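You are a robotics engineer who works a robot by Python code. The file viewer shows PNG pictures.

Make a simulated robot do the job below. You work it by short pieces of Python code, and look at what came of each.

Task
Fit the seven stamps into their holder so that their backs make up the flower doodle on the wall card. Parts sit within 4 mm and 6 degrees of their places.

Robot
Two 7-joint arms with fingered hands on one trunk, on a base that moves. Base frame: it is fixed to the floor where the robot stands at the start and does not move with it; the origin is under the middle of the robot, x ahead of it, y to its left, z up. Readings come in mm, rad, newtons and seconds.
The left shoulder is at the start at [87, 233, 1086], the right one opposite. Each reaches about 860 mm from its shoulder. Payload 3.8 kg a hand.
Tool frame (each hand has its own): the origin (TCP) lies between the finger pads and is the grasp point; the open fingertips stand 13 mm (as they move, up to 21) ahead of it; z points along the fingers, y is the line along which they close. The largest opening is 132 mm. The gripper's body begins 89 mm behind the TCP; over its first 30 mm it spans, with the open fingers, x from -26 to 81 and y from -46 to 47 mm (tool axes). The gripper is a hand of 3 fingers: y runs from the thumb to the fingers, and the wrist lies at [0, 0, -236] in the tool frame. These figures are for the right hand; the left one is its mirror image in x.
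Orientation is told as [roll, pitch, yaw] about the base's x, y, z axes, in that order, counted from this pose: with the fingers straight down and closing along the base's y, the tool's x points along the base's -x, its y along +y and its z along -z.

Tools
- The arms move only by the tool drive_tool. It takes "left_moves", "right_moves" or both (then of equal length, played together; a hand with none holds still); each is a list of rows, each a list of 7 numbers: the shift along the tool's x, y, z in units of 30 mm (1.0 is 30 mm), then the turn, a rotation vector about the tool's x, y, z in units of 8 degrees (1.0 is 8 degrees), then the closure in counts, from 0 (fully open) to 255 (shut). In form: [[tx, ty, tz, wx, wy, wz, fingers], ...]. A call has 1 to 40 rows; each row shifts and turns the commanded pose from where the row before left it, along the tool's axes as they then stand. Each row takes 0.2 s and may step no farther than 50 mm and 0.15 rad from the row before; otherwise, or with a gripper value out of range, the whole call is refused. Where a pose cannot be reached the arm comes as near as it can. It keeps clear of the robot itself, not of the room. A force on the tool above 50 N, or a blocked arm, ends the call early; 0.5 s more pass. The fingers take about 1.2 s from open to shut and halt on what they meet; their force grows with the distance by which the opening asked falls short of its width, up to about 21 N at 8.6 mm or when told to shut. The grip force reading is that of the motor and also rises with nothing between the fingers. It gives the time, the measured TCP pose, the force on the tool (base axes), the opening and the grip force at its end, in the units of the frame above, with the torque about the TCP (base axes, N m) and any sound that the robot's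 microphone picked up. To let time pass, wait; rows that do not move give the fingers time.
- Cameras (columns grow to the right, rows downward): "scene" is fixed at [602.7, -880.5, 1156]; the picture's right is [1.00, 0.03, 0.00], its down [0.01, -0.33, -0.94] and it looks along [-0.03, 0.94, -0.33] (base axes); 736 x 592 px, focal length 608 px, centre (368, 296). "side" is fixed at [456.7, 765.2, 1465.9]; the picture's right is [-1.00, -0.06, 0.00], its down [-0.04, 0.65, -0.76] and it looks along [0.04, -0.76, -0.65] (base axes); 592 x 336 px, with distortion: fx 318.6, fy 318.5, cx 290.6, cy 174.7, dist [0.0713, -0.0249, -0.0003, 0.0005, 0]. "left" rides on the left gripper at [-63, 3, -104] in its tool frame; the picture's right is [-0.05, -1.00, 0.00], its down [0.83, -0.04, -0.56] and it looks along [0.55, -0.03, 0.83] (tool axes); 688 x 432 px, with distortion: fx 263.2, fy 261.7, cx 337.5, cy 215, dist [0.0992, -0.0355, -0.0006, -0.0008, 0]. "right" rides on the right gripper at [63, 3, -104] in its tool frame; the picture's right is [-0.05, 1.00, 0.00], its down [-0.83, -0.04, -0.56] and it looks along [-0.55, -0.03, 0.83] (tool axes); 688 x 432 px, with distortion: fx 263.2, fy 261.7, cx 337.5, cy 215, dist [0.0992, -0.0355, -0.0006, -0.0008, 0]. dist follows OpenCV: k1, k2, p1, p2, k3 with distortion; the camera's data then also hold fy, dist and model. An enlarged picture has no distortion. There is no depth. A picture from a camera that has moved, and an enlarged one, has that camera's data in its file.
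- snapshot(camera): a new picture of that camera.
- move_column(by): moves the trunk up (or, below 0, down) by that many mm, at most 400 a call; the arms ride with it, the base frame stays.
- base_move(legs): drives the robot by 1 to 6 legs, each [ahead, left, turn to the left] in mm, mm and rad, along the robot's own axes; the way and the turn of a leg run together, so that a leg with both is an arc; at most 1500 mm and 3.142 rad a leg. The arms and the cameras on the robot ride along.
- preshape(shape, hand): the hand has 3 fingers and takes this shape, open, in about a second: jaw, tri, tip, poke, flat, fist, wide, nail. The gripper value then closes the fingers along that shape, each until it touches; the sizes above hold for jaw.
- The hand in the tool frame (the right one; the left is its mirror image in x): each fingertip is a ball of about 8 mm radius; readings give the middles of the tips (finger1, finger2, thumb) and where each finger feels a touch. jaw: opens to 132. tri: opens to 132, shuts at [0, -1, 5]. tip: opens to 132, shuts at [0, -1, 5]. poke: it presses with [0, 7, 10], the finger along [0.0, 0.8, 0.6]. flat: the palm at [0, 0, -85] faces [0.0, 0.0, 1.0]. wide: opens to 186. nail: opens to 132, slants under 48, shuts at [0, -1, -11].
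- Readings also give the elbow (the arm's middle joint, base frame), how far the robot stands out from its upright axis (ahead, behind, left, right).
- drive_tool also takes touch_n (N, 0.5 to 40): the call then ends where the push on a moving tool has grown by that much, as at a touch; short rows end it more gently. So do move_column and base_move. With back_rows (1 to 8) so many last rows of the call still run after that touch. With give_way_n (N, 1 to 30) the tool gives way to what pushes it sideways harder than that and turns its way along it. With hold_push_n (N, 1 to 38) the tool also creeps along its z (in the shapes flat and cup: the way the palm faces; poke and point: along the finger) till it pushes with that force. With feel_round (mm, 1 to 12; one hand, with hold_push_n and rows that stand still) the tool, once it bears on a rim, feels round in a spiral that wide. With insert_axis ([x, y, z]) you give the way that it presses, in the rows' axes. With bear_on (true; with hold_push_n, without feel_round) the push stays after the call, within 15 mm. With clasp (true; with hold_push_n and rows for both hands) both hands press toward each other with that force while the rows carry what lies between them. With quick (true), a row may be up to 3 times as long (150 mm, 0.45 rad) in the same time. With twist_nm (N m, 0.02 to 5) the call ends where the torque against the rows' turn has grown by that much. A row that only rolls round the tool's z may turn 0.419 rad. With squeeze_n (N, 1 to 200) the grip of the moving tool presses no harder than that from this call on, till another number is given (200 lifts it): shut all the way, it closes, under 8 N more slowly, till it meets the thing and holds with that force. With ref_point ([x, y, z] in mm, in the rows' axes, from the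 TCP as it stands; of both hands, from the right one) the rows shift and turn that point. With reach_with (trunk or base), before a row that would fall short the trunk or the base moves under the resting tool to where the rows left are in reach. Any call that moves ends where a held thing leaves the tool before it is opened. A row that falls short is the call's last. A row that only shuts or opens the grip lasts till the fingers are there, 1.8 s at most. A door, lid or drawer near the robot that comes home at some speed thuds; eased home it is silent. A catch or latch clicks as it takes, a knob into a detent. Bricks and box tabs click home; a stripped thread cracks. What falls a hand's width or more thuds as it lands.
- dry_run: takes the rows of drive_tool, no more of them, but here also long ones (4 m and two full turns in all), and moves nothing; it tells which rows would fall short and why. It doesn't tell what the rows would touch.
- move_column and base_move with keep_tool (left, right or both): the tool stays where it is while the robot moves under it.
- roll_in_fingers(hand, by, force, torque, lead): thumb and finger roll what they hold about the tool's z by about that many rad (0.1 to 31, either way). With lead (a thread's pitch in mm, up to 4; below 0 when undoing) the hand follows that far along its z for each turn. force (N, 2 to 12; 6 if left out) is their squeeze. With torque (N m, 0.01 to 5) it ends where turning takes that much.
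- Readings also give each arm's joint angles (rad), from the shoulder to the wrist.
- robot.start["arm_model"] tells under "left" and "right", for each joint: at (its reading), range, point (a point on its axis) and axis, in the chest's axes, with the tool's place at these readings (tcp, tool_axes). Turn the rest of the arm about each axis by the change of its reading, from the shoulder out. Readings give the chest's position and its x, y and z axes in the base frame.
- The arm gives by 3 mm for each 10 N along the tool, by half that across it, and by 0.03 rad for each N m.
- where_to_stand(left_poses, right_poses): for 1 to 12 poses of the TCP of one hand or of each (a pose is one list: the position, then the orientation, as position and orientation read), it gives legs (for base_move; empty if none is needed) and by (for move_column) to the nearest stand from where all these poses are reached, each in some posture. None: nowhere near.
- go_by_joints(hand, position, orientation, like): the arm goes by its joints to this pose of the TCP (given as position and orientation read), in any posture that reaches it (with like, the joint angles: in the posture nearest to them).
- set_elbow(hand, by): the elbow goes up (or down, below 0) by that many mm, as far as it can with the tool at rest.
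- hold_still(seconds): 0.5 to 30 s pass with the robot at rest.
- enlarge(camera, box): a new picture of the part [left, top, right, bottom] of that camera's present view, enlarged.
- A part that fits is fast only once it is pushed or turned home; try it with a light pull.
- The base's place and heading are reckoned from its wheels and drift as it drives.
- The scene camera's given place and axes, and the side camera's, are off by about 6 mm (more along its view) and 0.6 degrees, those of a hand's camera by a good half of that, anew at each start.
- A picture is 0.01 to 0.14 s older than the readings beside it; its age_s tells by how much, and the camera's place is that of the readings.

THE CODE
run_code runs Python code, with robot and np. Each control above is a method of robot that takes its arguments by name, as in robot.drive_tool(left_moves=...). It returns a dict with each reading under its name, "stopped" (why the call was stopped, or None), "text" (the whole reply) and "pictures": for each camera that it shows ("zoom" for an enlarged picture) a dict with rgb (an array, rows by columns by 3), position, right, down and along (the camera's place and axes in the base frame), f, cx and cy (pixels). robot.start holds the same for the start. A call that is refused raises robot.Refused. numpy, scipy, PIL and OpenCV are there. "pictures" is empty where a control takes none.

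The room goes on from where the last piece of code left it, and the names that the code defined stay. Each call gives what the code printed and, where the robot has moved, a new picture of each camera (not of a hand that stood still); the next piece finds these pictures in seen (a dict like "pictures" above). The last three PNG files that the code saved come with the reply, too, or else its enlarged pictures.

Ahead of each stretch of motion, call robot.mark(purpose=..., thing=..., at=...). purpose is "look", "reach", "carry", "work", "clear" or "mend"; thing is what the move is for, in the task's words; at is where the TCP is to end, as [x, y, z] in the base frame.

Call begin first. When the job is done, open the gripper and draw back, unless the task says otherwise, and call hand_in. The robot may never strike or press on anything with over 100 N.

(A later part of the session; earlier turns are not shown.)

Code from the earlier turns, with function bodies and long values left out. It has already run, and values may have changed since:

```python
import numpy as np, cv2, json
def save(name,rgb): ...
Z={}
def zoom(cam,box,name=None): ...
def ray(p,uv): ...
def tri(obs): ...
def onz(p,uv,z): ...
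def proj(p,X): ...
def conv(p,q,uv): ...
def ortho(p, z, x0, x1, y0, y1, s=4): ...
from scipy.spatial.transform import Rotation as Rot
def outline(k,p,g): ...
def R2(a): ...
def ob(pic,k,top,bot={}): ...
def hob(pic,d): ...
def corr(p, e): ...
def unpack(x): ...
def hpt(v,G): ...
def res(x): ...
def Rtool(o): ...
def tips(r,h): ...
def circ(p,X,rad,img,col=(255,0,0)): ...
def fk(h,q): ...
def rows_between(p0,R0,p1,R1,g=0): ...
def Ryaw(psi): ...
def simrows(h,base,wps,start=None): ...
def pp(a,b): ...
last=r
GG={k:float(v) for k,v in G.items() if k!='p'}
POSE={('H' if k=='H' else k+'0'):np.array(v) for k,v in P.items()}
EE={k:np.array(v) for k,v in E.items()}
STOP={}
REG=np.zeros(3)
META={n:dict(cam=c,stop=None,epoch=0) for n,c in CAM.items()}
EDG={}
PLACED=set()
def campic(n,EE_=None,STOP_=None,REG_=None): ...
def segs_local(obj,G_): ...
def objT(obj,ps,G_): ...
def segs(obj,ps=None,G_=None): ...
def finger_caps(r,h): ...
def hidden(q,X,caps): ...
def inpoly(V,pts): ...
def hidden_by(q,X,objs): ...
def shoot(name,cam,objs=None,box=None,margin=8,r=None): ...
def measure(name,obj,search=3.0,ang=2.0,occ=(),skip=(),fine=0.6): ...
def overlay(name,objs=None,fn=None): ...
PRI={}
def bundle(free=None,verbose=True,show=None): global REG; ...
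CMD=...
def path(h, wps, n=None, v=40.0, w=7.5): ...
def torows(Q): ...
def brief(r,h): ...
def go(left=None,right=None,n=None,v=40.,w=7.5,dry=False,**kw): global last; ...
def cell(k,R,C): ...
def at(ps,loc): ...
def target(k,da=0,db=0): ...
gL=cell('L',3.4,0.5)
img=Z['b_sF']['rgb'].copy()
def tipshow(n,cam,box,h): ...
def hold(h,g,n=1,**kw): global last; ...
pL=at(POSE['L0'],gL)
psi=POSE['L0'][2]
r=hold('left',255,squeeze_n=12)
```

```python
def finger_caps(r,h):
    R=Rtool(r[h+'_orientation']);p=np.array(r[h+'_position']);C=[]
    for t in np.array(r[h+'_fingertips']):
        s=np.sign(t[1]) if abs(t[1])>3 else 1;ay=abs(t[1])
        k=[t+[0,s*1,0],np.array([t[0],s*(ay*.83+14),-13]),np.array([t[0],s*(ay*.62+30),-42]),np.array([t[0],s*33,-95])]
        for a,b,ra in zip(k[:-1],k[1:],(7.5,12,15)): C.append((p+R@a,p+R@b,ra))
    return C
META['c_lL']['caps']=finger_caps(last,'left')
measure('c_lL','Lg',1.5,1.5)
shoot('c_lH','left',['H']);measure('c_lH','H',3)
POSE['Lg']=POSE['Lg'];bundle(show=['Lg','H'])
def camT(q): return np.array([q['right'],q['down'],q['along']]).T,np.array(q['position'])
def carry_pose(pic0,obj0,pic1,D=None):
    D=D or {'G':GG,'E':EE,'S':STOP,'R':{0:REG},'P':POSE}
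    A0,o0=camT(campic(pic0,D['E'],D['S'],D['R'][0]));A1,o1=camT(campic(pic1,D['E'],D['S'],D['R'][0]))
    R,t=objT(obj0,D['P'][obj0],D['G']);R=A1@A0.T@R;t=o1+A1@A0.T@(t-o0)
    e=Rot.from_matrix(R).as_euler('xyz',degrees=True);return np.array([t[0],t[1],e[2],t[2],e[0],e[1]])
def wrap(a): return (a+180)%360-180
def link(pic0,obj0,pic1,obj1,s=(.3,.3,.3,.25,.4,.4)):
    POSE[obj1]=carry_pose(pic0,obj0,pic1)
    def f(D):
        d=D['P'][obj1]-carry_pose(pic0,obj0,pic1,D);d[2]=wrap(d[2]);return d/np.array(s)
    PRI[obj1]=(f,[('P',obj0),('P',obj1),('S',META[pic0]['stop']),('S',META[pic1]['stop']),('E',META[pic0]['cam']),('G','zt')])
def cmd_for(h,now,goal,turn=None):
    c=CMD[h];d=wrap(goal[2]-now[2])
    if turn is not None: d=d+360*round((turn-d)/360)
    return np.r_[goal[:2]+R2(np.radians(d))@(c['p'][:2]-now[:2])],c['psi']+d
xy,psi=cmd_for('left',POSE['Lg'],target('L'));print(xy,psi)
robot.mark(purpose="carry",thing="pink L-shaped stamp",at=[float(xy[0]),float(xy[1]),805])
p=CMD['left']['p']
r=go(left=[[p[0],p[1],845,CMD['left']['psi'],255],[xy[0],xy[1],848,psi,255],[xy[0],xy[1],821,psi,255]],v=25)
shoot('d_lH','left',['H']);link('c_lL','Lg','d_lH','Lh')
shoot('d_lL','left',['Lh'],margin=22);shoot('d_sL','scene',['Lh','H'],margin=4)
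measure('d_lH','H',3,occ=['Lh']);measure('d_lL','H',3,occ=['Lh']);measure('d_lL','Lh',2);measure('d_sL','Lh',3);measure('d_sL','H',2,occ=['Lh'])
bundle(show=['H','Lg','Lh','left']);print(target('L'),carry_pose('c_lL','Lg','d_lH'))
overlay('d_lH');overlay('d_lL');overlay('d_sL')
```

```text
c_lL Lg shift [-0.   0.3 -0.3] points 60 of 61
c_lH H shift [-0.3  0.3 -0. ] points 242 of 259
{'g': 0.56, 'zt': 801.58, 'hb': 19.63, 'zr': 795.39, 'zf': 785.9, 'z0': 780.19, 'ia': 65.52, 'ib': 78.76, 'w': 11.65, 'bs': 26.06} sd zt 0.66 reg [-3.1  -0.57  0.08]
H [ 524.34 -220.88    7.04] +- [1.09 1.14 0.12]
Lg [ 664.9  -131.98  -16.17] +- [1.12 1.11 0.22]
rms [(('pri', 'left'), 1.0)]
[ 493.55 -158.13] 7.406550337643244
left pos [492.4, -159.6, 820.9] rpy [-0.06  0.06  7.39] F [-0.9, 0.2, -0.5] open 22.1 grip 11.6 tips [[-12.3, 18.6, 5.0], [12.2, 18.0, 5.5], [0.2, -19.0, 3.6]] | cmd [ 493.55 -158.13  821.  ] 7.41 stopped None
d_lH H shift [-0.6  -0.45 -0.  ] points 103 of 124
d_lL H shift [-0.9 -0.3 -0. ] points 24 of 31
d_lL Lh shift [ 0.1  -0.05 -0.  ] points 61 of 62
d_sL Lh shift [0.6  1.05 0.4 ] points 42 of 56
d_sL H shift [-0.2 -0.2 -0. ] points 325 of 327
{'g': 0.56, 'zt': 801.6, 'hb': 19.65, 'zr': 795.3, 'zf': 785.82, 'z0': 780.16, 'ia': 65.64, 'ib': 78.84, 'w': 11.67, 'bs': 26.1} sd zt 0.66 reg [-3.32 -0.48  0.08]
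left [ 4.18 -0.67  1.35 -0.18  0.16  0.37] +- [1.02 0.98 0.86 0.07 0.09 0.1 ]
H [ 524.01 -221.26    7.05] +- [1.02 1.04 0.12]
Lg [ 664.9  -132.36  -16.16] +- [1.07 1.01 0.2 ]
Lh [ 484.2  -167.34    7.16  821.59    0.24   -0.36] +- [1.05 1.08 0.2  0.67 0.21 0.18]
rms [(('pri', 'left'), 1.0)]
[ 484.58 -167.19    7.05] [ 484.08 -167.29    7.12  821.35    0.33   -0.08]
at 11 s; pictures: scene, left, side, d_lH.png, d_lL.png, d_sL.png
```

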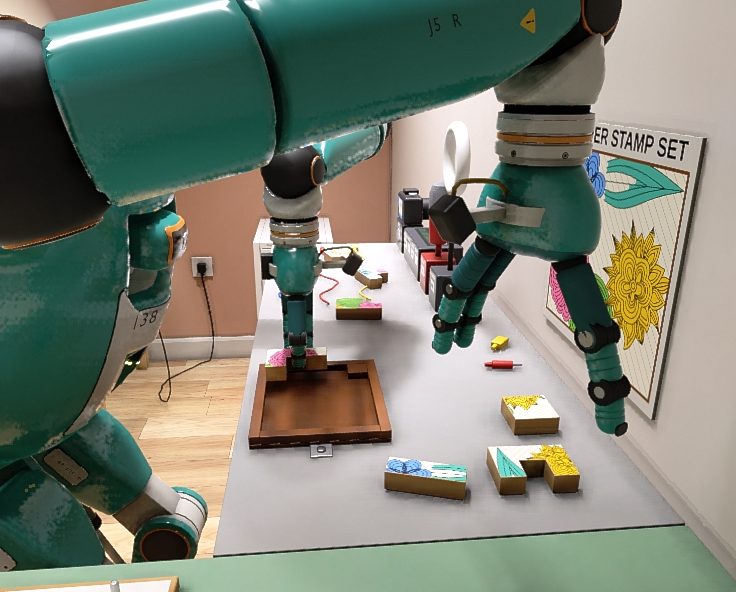

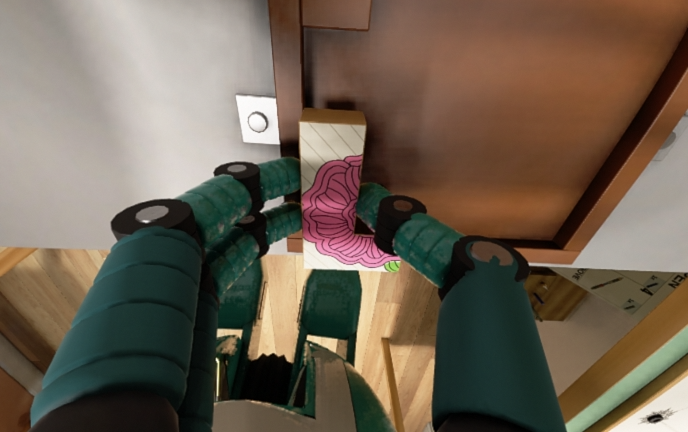

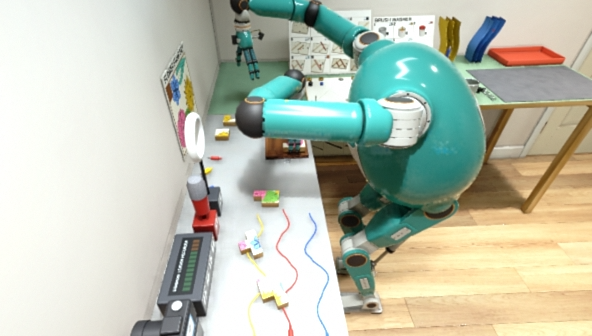

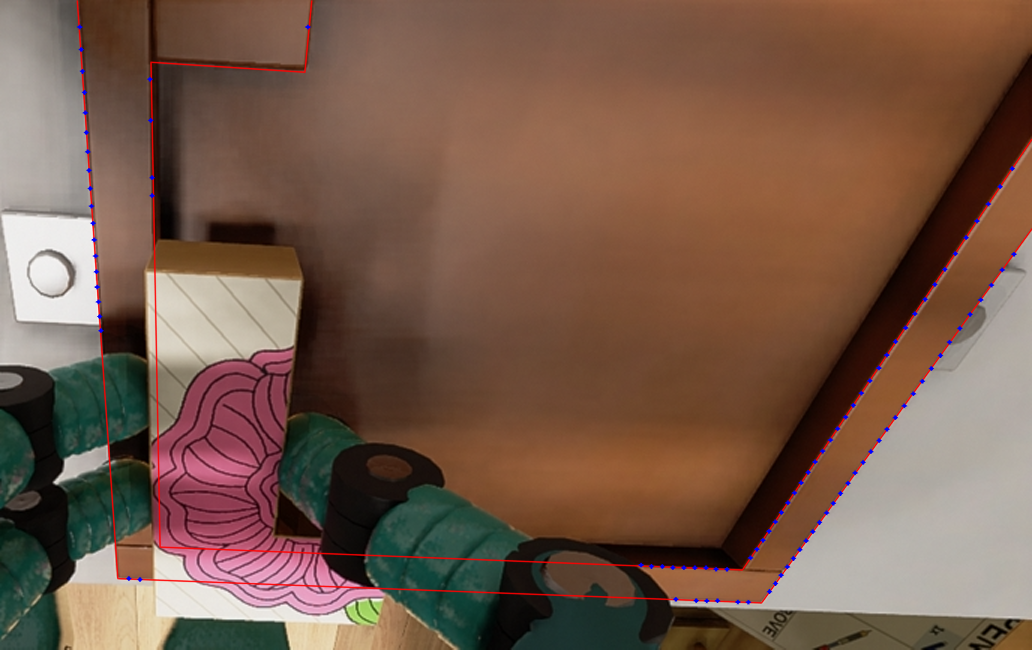

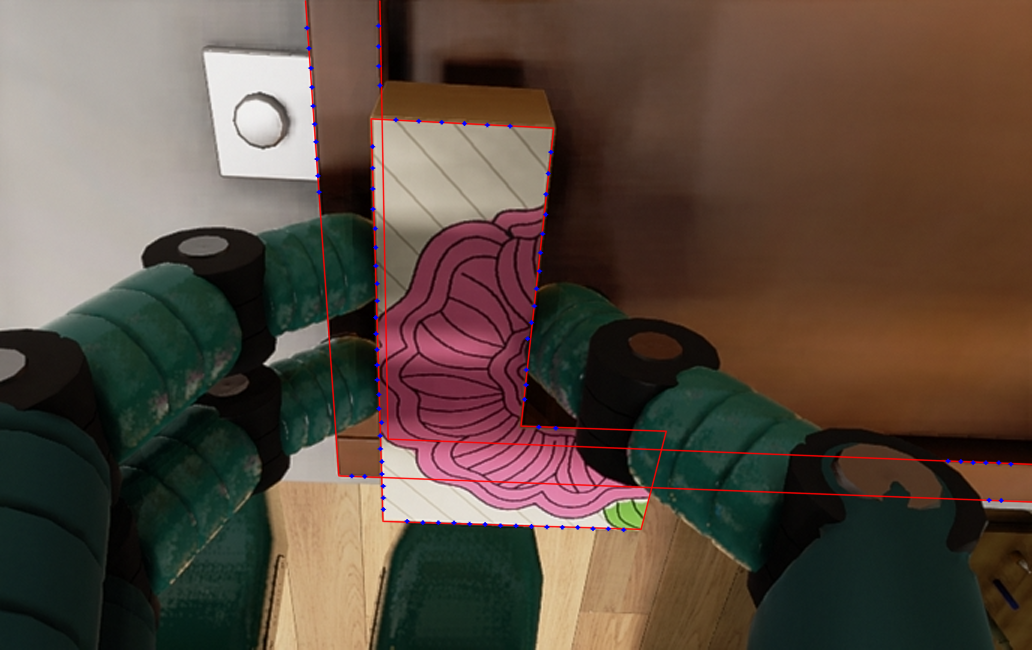

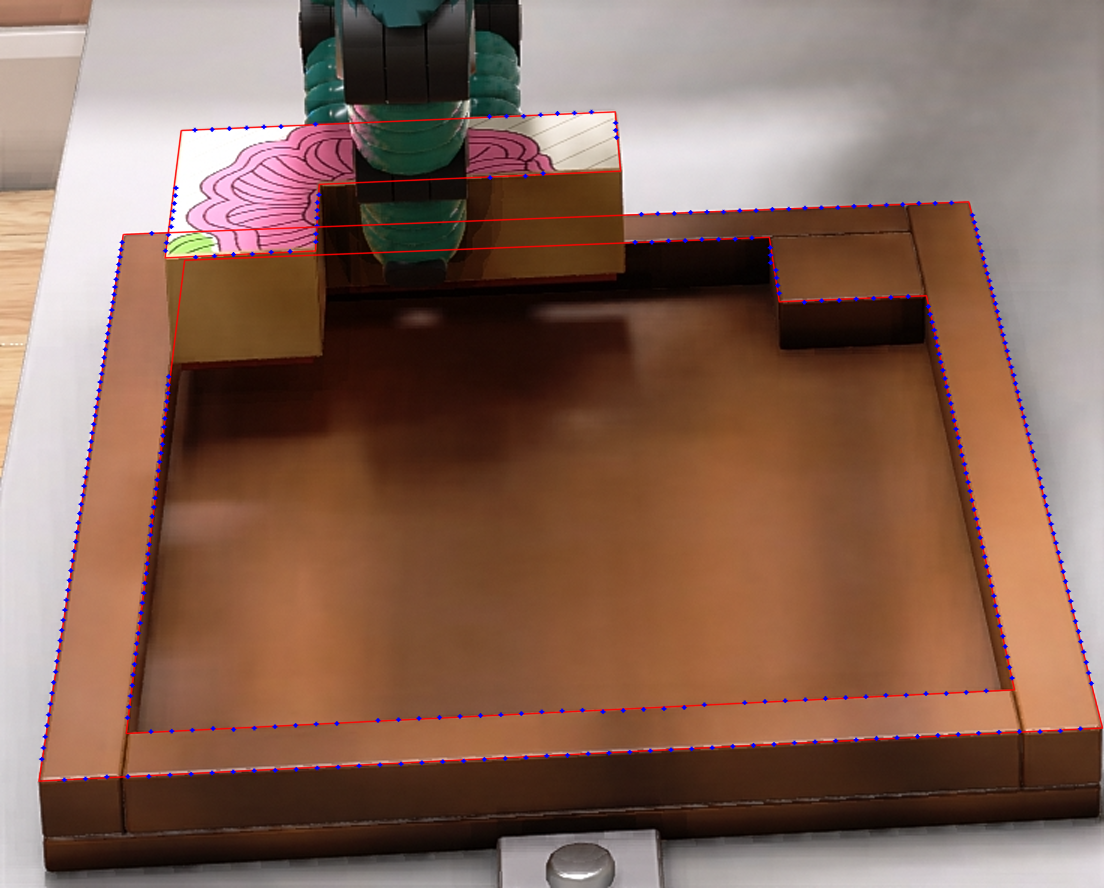

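```python
ZS=lambda:GG['zt']+GG['zf']-GG['z0']
xy,psi=cmd_for('left',POSE['Lh'],target('L',-.2,.3));z=CMD['left']['p'][2]-(POSE['Lh'][3]-ZS());print(xy,psi,z)
r=go(left=[[xy[0],xy[1],818,psi,255],[xy[0],xy[1],z-.3,psi,255]],n=7,touch_n=3)
print(r['text'])
def look(tag,h,k,pic0,obj0,others=(),s=(.3,.3,.3,.25,.4,.4),full=True):
    o=k+tag;nH,nP,nS=tag+k+'_H',tag+k+'_P',tag+k+'_S'
    shoot(nH,h,['H']);link(pic0,obj0,nH,o,s)
    shoot(nP,h,[o],margin=22);shoot(nS,'scene',[o,'H'],margin=4)
    al=[o]+list(others)
    measure(nH,'H',2.5,1,occ=al);measure(nP,'H',2.5,1,occ=al);measure(nP,o,2,2,occ=others);measure(nS,o,2,1.5,occ=others);measure(nS,'H',1,.4,occ=al)
    for x in others: measure(nH,x,1.5,1,occ=[o]);measure(nP,x,1.5,1,occ=[o])
    bundle(show=['H',o]+list(others));rel(o)
    for x in others: rel(x)
    overlay(nP);overlay(nS)
    return o,nP
def rel(o):
    t=target(o[0]);ps=POSE[o];d=R2(-np.radians(t[2]))@(ps[:2]-t[:2])
    print(o,'off its place: up %.2f left %.2f turn %.2f'%(d[0],d[1],wrap(ps[2]-t[2])),('height %.2f tilt %.2f %.2f'%(ps[3]-ZS(),ps[4],ps[5]) if len(ps)==6 else ''))
look('e','left','L','d_lL','Lh',s=(.6,.6,.6,.6,1,1))
```

```text
[ 493.71 -157.72] 7.293045309146782 806.6680065577486
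clock: 12.4
left_position: [493.0, -157.6, 810.6]
left_orientation: [-0.003, 0.001, 0.129]
left_contact_force: [0.9, 0.4, 0.2]
left_wrist_torque: [0.01, 0.01, -0.01]
left_opening: 22.4
left_finger_force: 11.6
left_shape: jaw
left_fingertips: [[-12.3, 18.6, 5.0], [12.2, 18.0, 5.5], [0.2, -19.0, 3.6]]
left_touch: [[-11.9, 12.8, 5.6], [11.0, 13.1, 6.5], [-0.8, -13.0, 3.9]]
left_joint angles: [2.009, 0.572, -1.44, 2.065, -1.611, 1.431, 0.485]
left_elbow: [569.8, 126.9, 1088.1]
right_position: [700.0, -479.0, 958.2]
right_orientation: [0.0, -0.002, 0.608]
right_contact_force: [0.0, 0.8, -0.4]
right_wrist_torque: [0.03, -0.02, 0.02]
right_opening: 131.9
right_finger_force: 0.0
right_shape: jaw
right_fingertips: [[11.9, 74.8, 5.2], [-11.4, 74.2, 5.3], [0.1, -74.8, 4.3]]
right_joint angles: [1.81, 1.442, -1.038, 1.553, 1.714, -1.77, -1.611]
right_elbow: [437.6, -610.7, 1132.3]
left joints allow a turn about the tool's z of: [3.491, -2.443]
trunk travel left (down, up): [-376.0, 105.0]
robot x, y, heading: [159.8, -123.3, -0.002]
stands out: [598.0, 280.0, 319.0, 556.0]
chest position: [199.0, -120.9, 1076.1]
chest axes: [[0.8938, 0.0, -0.4484], [0.0, 1.0, 0.0], [0.4484, 0.0001, 0.8938]]
stopped in row 7 (left hand): the force on the tool changed by as much as was asked; the commanded pose now lies on the row's line, as far along as the tool got
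left pos [493.0, -157.6, 810.6] rpy [-0.17  0.06  7.39] F [0.9, 0.4, 0.2] open 22.4 grip 11.6 tips [[-12.3, 18.6, 5.0], [12.2, 18.0, 5.5], [0.2, -19.0, 3.6]] | cmd [ 493.  -157.6  810.6] 7.29 stopped stopped in row 7 (left hand): the force on the tool changed by as much as was asked; the commanded pose now lies on the row's line, as far along as the tool got
clock: 12.4
left_position: [493.0, -157.6, 810.6]
left_orientation: [-0.003, 0.001, 0.129]
left_contact_force: [0.9, 0.4, 0.2]
left_wrist_torque: [0.01, 0.01, -0.01]
left_opening: 22.4
left_finger_force: 11.6
left_shape: jaw
left_fingertips: [[-12.3, 18.6, 5.0], [12.2, 18.0, 5.5], [0.2, -19.0, 3.6]]
left_touch: [[-11.9, 12.8, 5.6], [11.0, 13.1, 6.5], [-0.8, -13.0, 3.9]]
left_joint angles: [2.009, 0.572, -1.44, 2.065, -1.611, 1.431, 0.485]
left_elbow: [569.8, 126.9, 1088.1]
right_position: [700.0, -479.0, 958.2]
right_orientation: [0.0, -0.002, 0.608]
right_contact_force: [0.0, 0.8, -0.4]
right_wrist_torque: [0.03, -0.02, 0.02]
right_opening: 131.9
right_finger_force: 0.0
right_shape: jaw
right_fingertips: [[11.9, 74.8, 5.2], [-11.4, 74.2, 5.3], [0.1, -74.8, 4.3]]
right_joint angles: [1.81, 1.442, -1.038, 1.553, 1.714, -1.77, -1.611]
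right_elbow: [437.6, -610.7, 1132.3]
left joints allow a turn about the tool's z of: [3.491, -2.443]
trunk travel left (down, up): [-376.0, 105.0]
robot x, y, heading: [159.8, -123.3, -0.002]
stands out: [598.0, 280.0, 319.0, 556.0]
chest position: [199.0, -120.9, 1076.1]
chest axes: [[0.8938, 0.0, -0.4484], [0.0, 1.0, 0.0], [0.4484, 0.0001, 0.8938]]
stopped in row 7 (left hand): the force on the tool changed by as much as was asked; the commanded pose now lies on the row's line, as far along as the tool got
eL_H H shift [ 0.5   0.35 -0.  ] points 111 of 121
eL_P H shift [ 0.35  0.35 -0.  ] points 25 of 32
eL_P Le shift [ 0.1  -0.05 -0.2 ] points 59 of 59
eL_S Le shift [-0.05 -0.65 -0.3 ] points 48 of 56
eL_S H shift [-0.1 -0.1  0. ] points 331 of 332
{'g': 0.56, 'zt': 801.61, 'hb': 19.64, 'zr': 795.31, 'zf': 785.84, 'z0': 780.18, 'ia': 65.65, 'ib': 78.82, 'w': 11.66, 'bs': 26.06} sd zt 0.66 reg [-3.24 -0.48  0.08]
H [ 523.95 -221.14    7.04] +- [0.98 0.99 0.11]
Le [ 484.48 -167.3     6.94  811.17    0.08   -0.41] +- [1.02 1.03 0.2  0.67 0.25 0.21]
rms [(('pri', 'left'), 1.1)]
Le off its place: up -0.07 left -0.23 turn -0.10 height 3.90 tilt 0.08 -0.41
at 12 s; pictures: scene, left, side, eL_P.png, eL_S.png
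```

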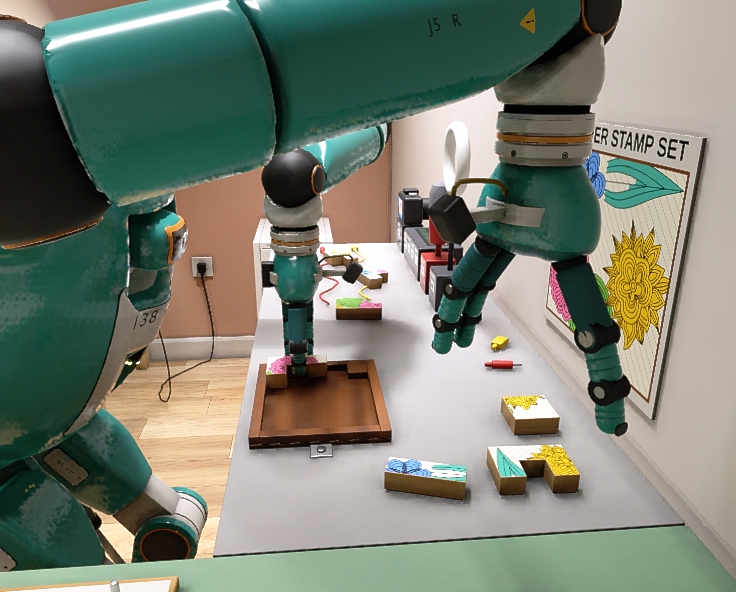

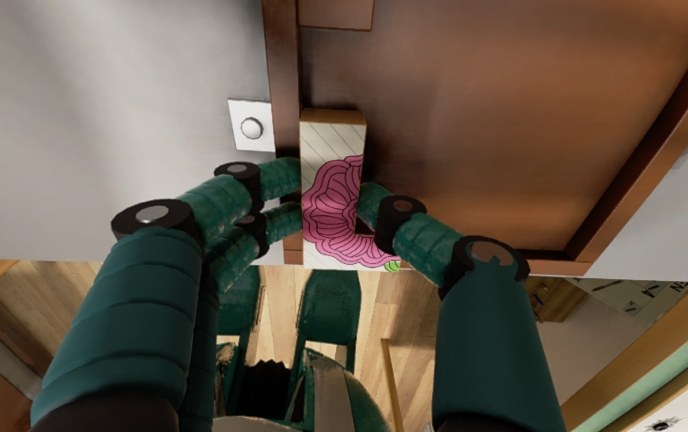

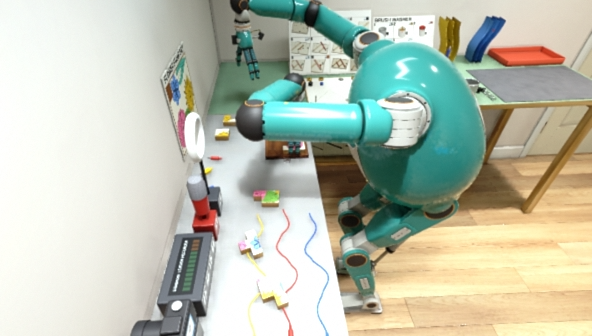

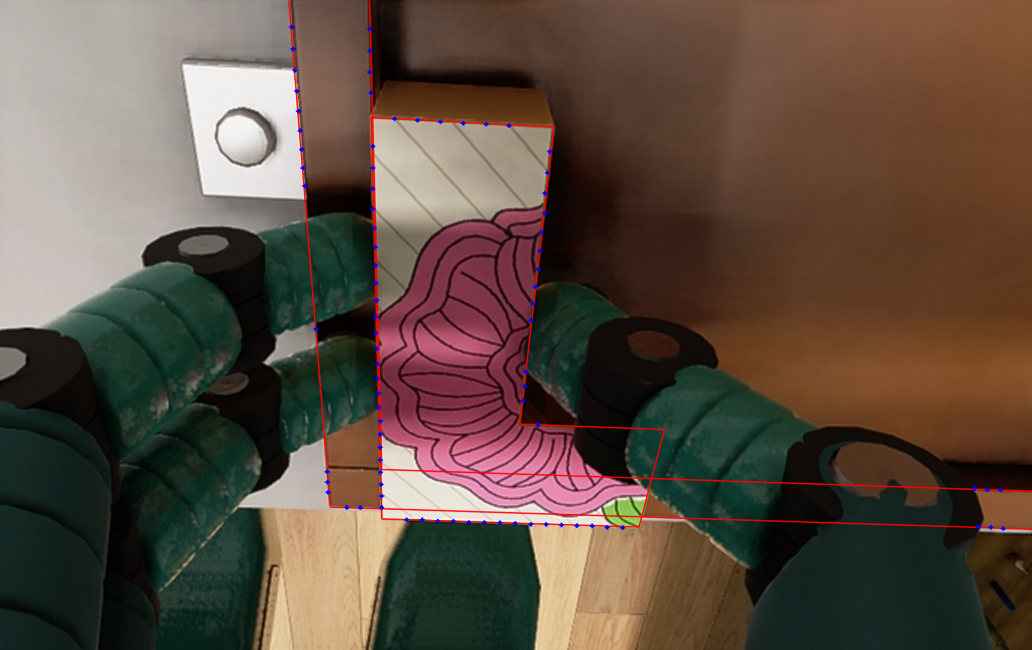

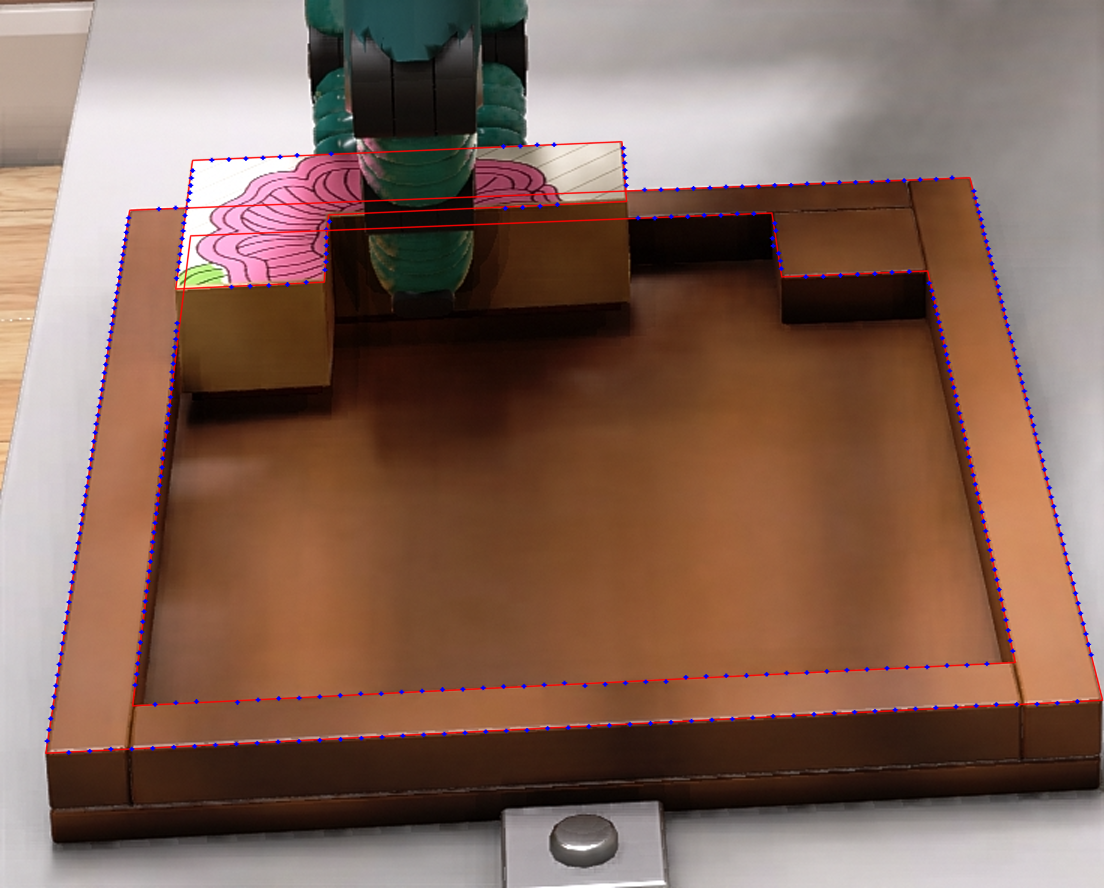

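```python
def cnt(mm): return 255*(1-mm/131.)
p=CMD['left']['p'].copy();psi=CMD['left']['psi']
robot.mark(purpose="clear",thing="pink L-shaped stamp",at=[float(p[0]),float(p[1]),850])
r=hold('left',cnt(31))
POSE['L1']=POSE['Le'][:3].copy();PLACED.add('L1')
shoot('f_L','left',['L1'],margin=22);measure('f_L','L1',2,2);measure('f_L','H',2,1,occ=['L1'])
shoot('f_S','scene',['H'],margin=12);measure('f_S','L1',2,2)
bundle(show=['H','L1']);rel('L1');overlay('f_L');overlay('f_S')
```

```text
left pos [493.0, -157.7, 810.7] rpy [-0.17  0.11  7.33] F [0.2, -0.7, 0.6] open 29.1 grip 0.2 tips [[-12.4, 22.0, 5.3], [12.6, 22.9, 5.1], [0.3, -22.8, 4.4]] | cmd [ 493.  -157.6  810.6] 7.29 stopped None
f_L L1 shift [ 1.   -0.05  0.4 ] points 62 of 62
f_L H shift [ 1.9 -0.2  0.6] points 59 of 79
f_S L1 shift [ 1.   -0.05  0.8 ] points 40 of 57
{'g': 0.55, 'zt': 801.6, 'hb': 19.64, 'zr': 795.29, 'zf': 786.05, 'z0': 780.03, 'ia': 65.66, 'ib': 78.81, 'w': 11.67, 'bs': 26.06} sd zt 0.66 reg [-3.2  -0.68  0.1 ]
H [ 523.87 -221.23    7.05] +- [0.97 0.97 0.11]
L1 [ 485.33 -167.43    7.33] +- [1.01 1.01 0.21]
rms [(('pri', 'left'), 1.1)]
L1 off its place: up 0.85 left -0.38 turn 0.28
at 14 s; pictures: scene, left, side, f_L.png, f_S.png
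```

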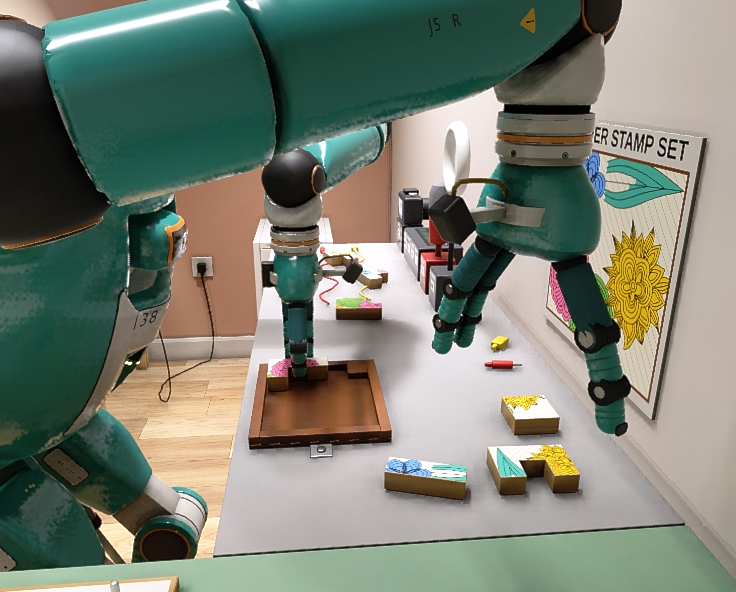

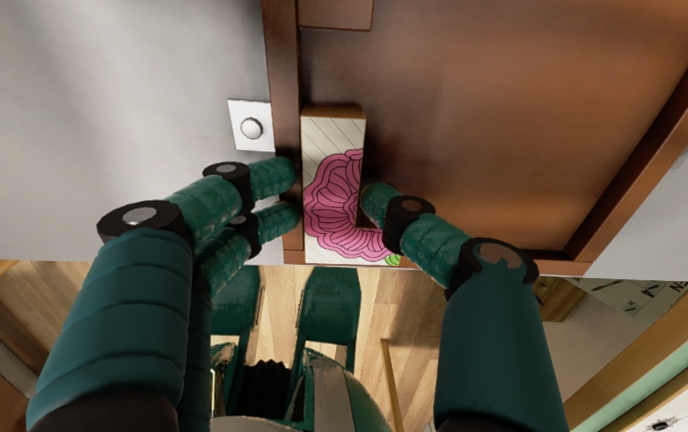

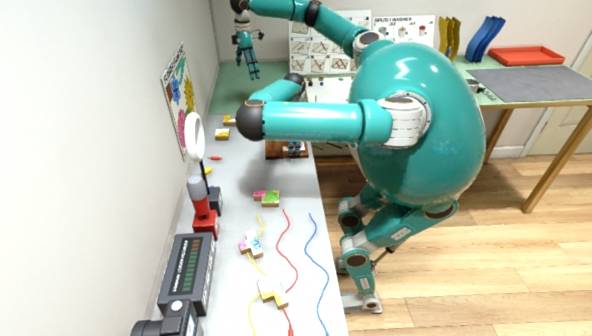

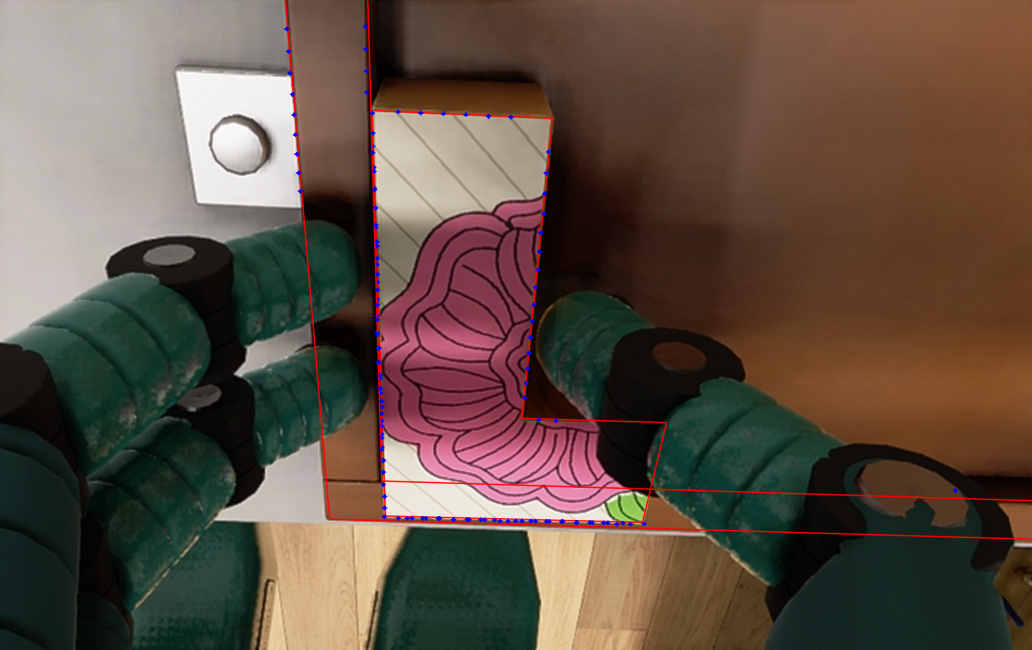

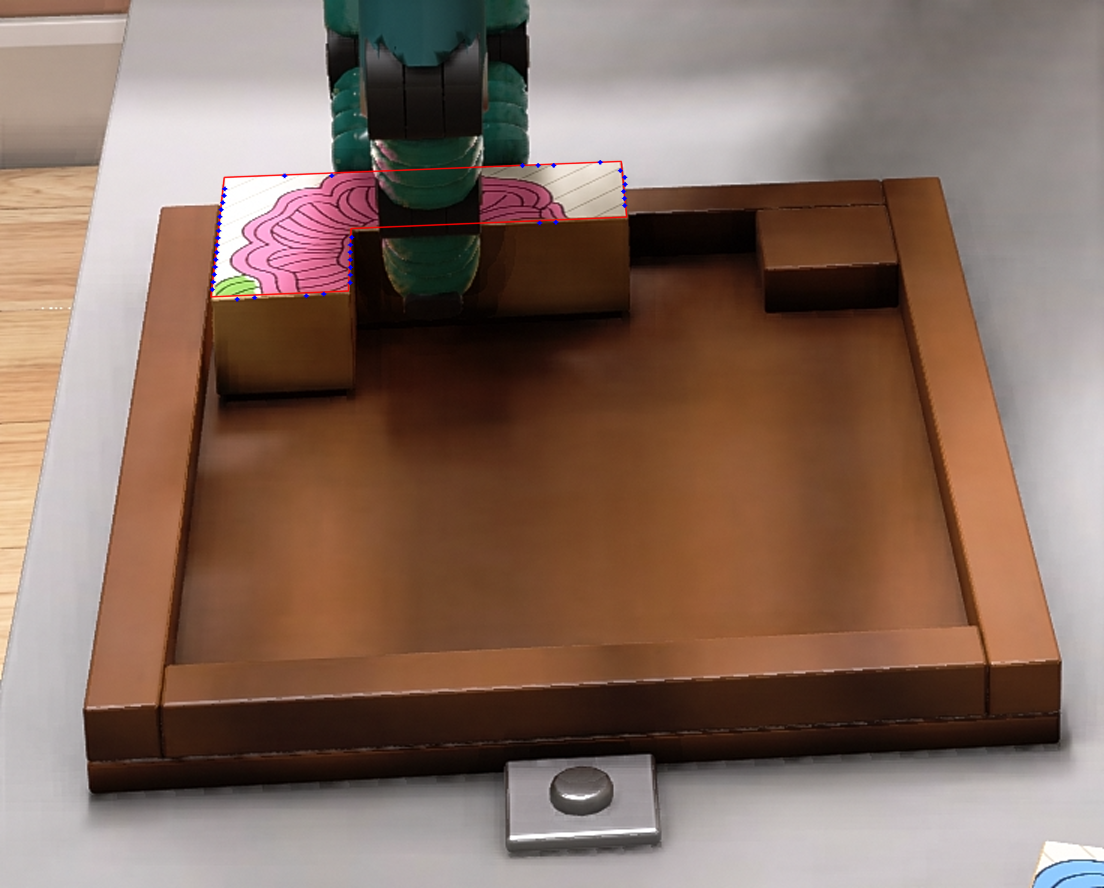

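```python
del EDG[('f_L','H')]
bundle(show=['L1','T0']);rel('L1')
gT=cell('T',2.0,1.72);pT=at(POSE['T0'],gT);psiT=POSE['T0'][2]-90
p=CMD['left']['p'].copy();psi=CMD['left']['psi'];g=CMD['left']['g']
robot.mark(purpose="reach",thing="blue T-shaped stamp",at=[float(pT[0]),float(pT[1]),842])
wp=[[p[0],p[1],850,psi,g],[p[0]+10,p[1]+60,875,psi+15,g-10],[pT[0],pT[1]-20,872,psiT-5,cnt(74)],[pT[0],pT[1],842,psiT,cnt(74)]]
go(left=wp,dry=True)
r=go(left=wp)
shoot('g_T','left',['T0'],margin=18);measure('g_T','T0',4)
shoot('g_S','left',['S0'],margin=10);measure('g_S','S0',5)
shoot('g_P','left',['P0'],margin=10);measure('g_P','P0',5)
shoot('g_s','scene',['H'],margin=12);measure('g_s','L1',1.5,1.5)
bundle(show=['T0','S0','P0','left','L1']);rel('L1');overlay('g_T');overlay('g_S');overlay('g_s')
```

```text
{'g': 0.56, 'zt': 801.61, 'hb': 19.64, 'zr': 795.31, 'zf': 785.88, 'z0': 780.16, 'ia': 65.66, 'ib': 78.83, 'w': 11.67, 'bs': 26.06} sd zt 0.66 reg [-3.22 -0.45  0.08]
T0 [579.04 259.65 205.79] +- [1.51 1.09 0.15]
L1 [ 485.52 -167.4     7.44] +- [1.01 1.11 0.21]
rms [(('pri', 'left'), 1.1)]
L1 off its place: up 0.95 left -0.58 turn 0.41 
18 every row is in reach
left fingertips at the last pose, as now bent (base frame): [[558.0, 268.0, 837.0], [568.0, 247.0, 837.0], [603.0, 277.0, 838.0]]
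left pos [580.6, 268.5, 842.2] rpy [  0.11   0.17 115.51] F [0.4, -0.1, -1.1] open 73.4 grip 0.1 tips [[-12.2, 44.6, 5.2], [12.1, 44.7, 4.8], [0.3, -46.1, 4.5]] | cmd [582.4  267.62 842.  ] 115.79 stopped None
g_T T0 shift [ 1.4  -0.85 -0.  ] points 70 of 70
g_S S0 not seen
g_P P0 shift [1.45 0.25 0.2 ] points 31 of 41
g_s L1 shift [-0.  -0.   0.3] points 56 of 74
{'g': 0.56, 'zt': 801.62, 'hb': 19.64, 'zr': 795.34, 'zf': 785.9, 'z0': 780.18, 'ia': 65.65, 'ib': 78.81, 'w': 11.66, 'bs': 26.06} sd zt 0.66 reg [-2.93 -0.19  0.07]
left [ 4.31 -1.23  1.07 -0.22  0.13  0.42] +- [0.48 0.55 0.65 0.06 0.07 0.08]
P0 [557.25  82.43 -87.07] +- [0.41 0.4  0.14]
T0 [580.13 259.28 205.76] +- [0.54 0.44 0.12]
S0 [512.97 387.94 204.23] +- [0.69 0.54 0.19]
L1 [ 486.27 -167.54    7.48] +- [0.47 0.62 0.17]
rms [(('pri', 'left'), 1.1)]
L1 off its place: up 0.95 left -0.62 turn 0.49
at 18 s; pictures: scene, left, side, g_T.png, g_S.png, g_s.png
```

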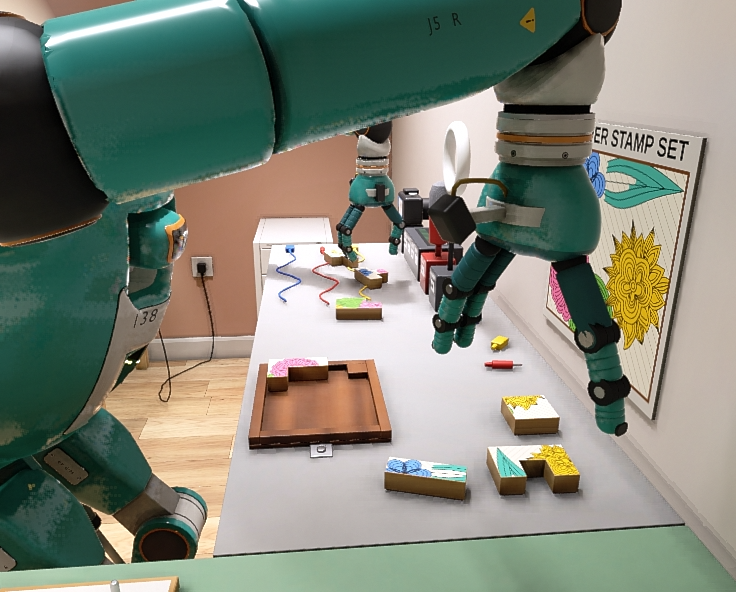

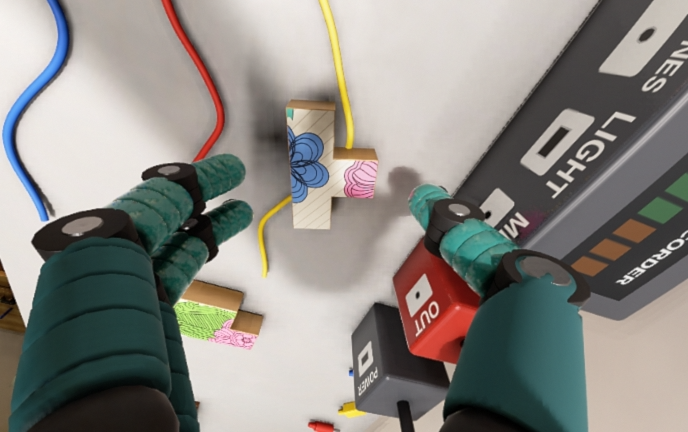

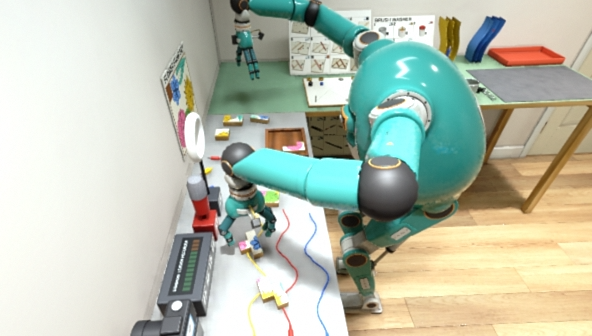

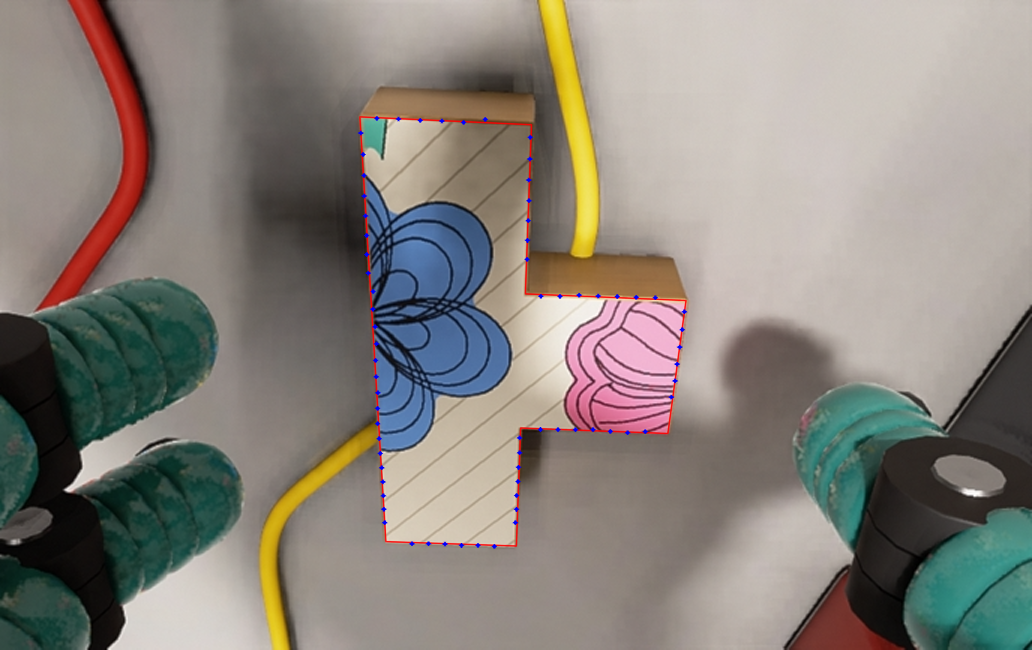

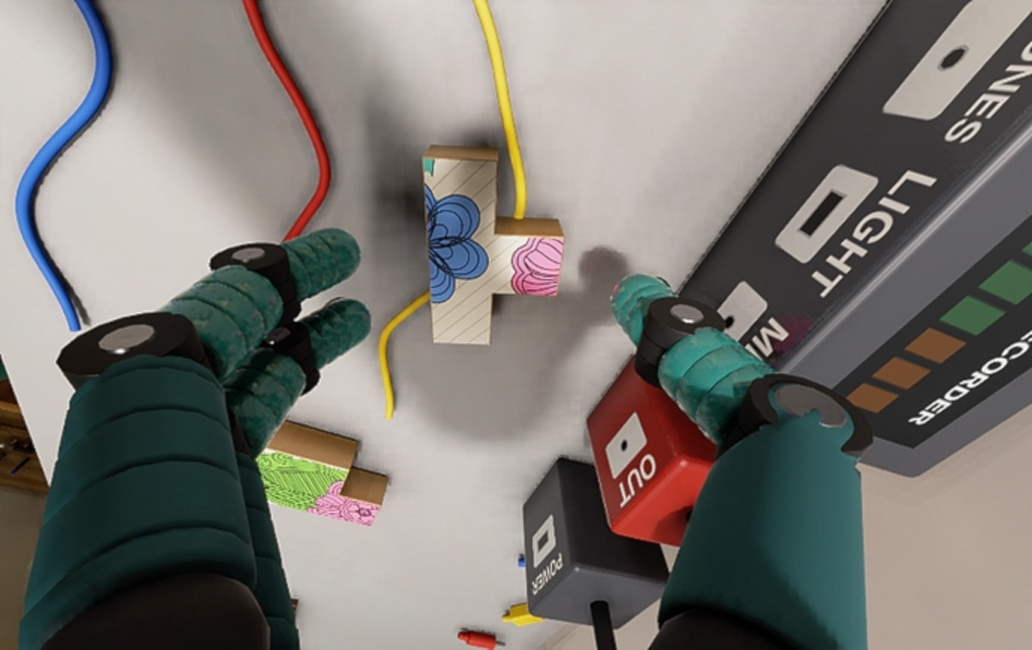

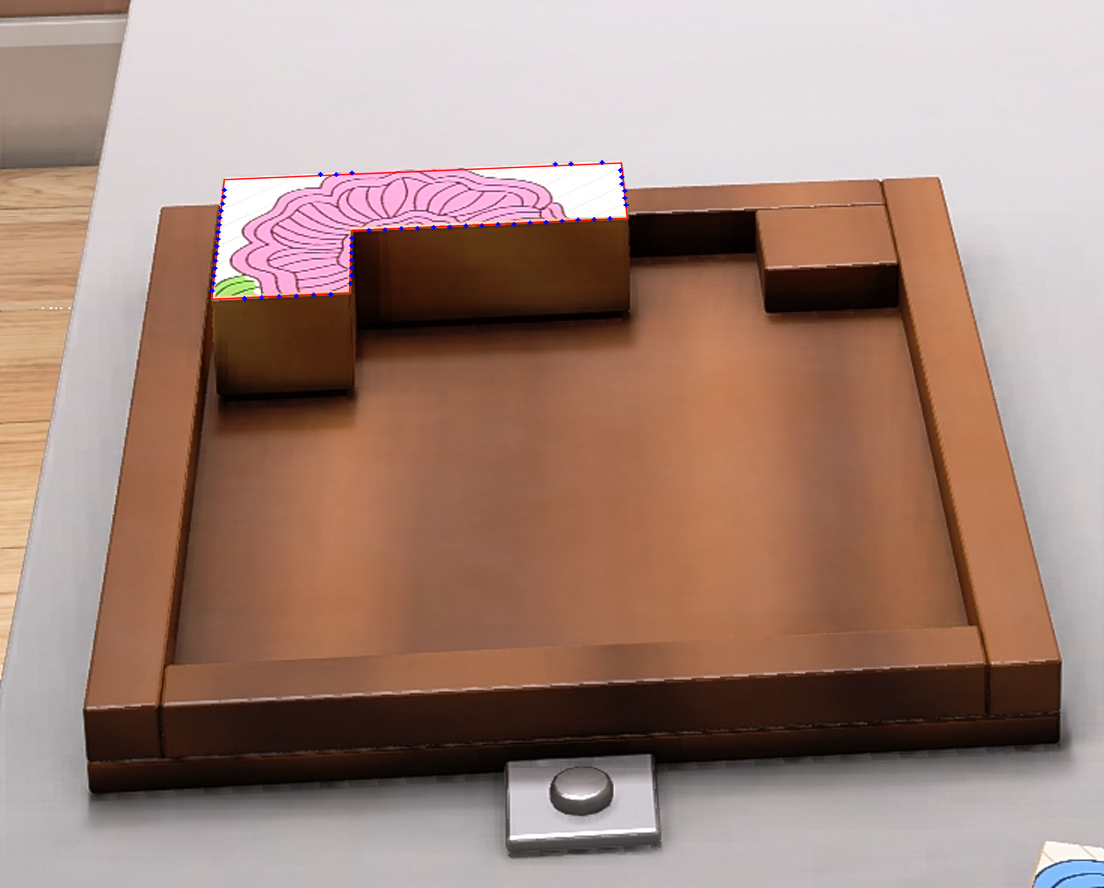

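```python
def tcp_est(pic,h):
    q=corr(Z[pic],STOP[META[pic]['stop']]);R=Rtool(last[h+'_orientation'])
    e=q['position']-R@np.array([-63 if h=='left' else 63,3,-104]);return .6*e+.4*np.array(last[h+'_position'])
def aim(pic,h,xyz): return CMD[h]['p']+np.array(xyz)-tcp_est(pic,h)
def grasp(h,k,pic,loc,dpsi,zg,open_mm,sq=12,others=()):
    ps=POSE[k+'0'];xy=at(ps,loc);a=aim(pic,h,[xy[0],xy[1],zg]);psi=CMD[h]['psi']+wrap(ps[2]+dpsi-CMD[h]['psi'])
    print('aim',a,psi)
    go(**{h:[[a[0],a[1],a[2]+15,psi,cnt(open_mm)],[a[0],a[1],a[2],psi,cnt(open_mm)]]},n=5)
    r=hold(h,255,squeeze_n=sq);print('touch',r.get(h+'_touch'))
    POSE[k+'g']=ps.copy();n='g'+k+'_P'
    shoot(n,h,[k+'g'],margin=15);measure(n,k+'g',3,4)
    for o in others: shoot('g'+k+o,h,[o]);measure('g'+k+o,o,3,1.5,occ=[k+'g'])
    return n
n=grasp('left','T','g_T',gT,-90,802,68)
shoot('gT_s','scene',['Tg'],margin=30);measure('gT_s','Tg',2,2)
bundle(show=['Tg','T0']);overlay(n);overlay('gT_s')
```

```text
aim [585.18 267.29 801.11] 115.76142939215313
left pos [585.9, 266.4, 800.2] rpy [  0.11   0.17 115.51] F [0.3, 0.2, 0.5] open 68.1 grip 0.1 tips [[-12.4, 43.1, 4.8], [12.3, 42.0, 5.2], [0.3, -43.0, 4.3]] | cmd [585.18 267.29 801.11] 115.76 stopped None
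left pos [585.8, 266.4, 800.2] rpy [  0.11   0.17 115.51] F [-1.0, 0.4, -0.3] open 46.2 grip 12.1 tips [[-12.7, 32.1, 5.9], [12.0, 31.8, 4.8], [0.4, -30.6, 4.1]] | cmd [585.18 267.29 801.11] 115.76 stopped None
touch [[-11.4, 26.2, 4.5], [12.5, 25.7, 4.6], [-0.1, -25.4, 3.4]]
gT_P Tg shift [ 0.45 -0.   -0.2 ] points 62 of 67
gT_s Tg shift [0.1  0.55 0.4 ] points 42 of 50
{'g': 0.57, 'zt': 801.63, 'hb': 19.64, 'zr': 795.34, 'zf': 785.9, 'z0': 780.2, 'ia': 65.63, 'ib': 78.79, 'w': 11.66, 'bs': 26.05} sd zt 0.66 reg [-2.87 -0.19  0.06]
T0 [580.2  259.19 205.76] +- [0.45 0.39 0.12]
Tg [580.38 259.67 205.76] +- [0.46 0.44 0.19]
rms [(('pri', 'left'), 1.1)]
at 21 s; pictures: scene, left, side, gT_P.png, gT_s.png
```

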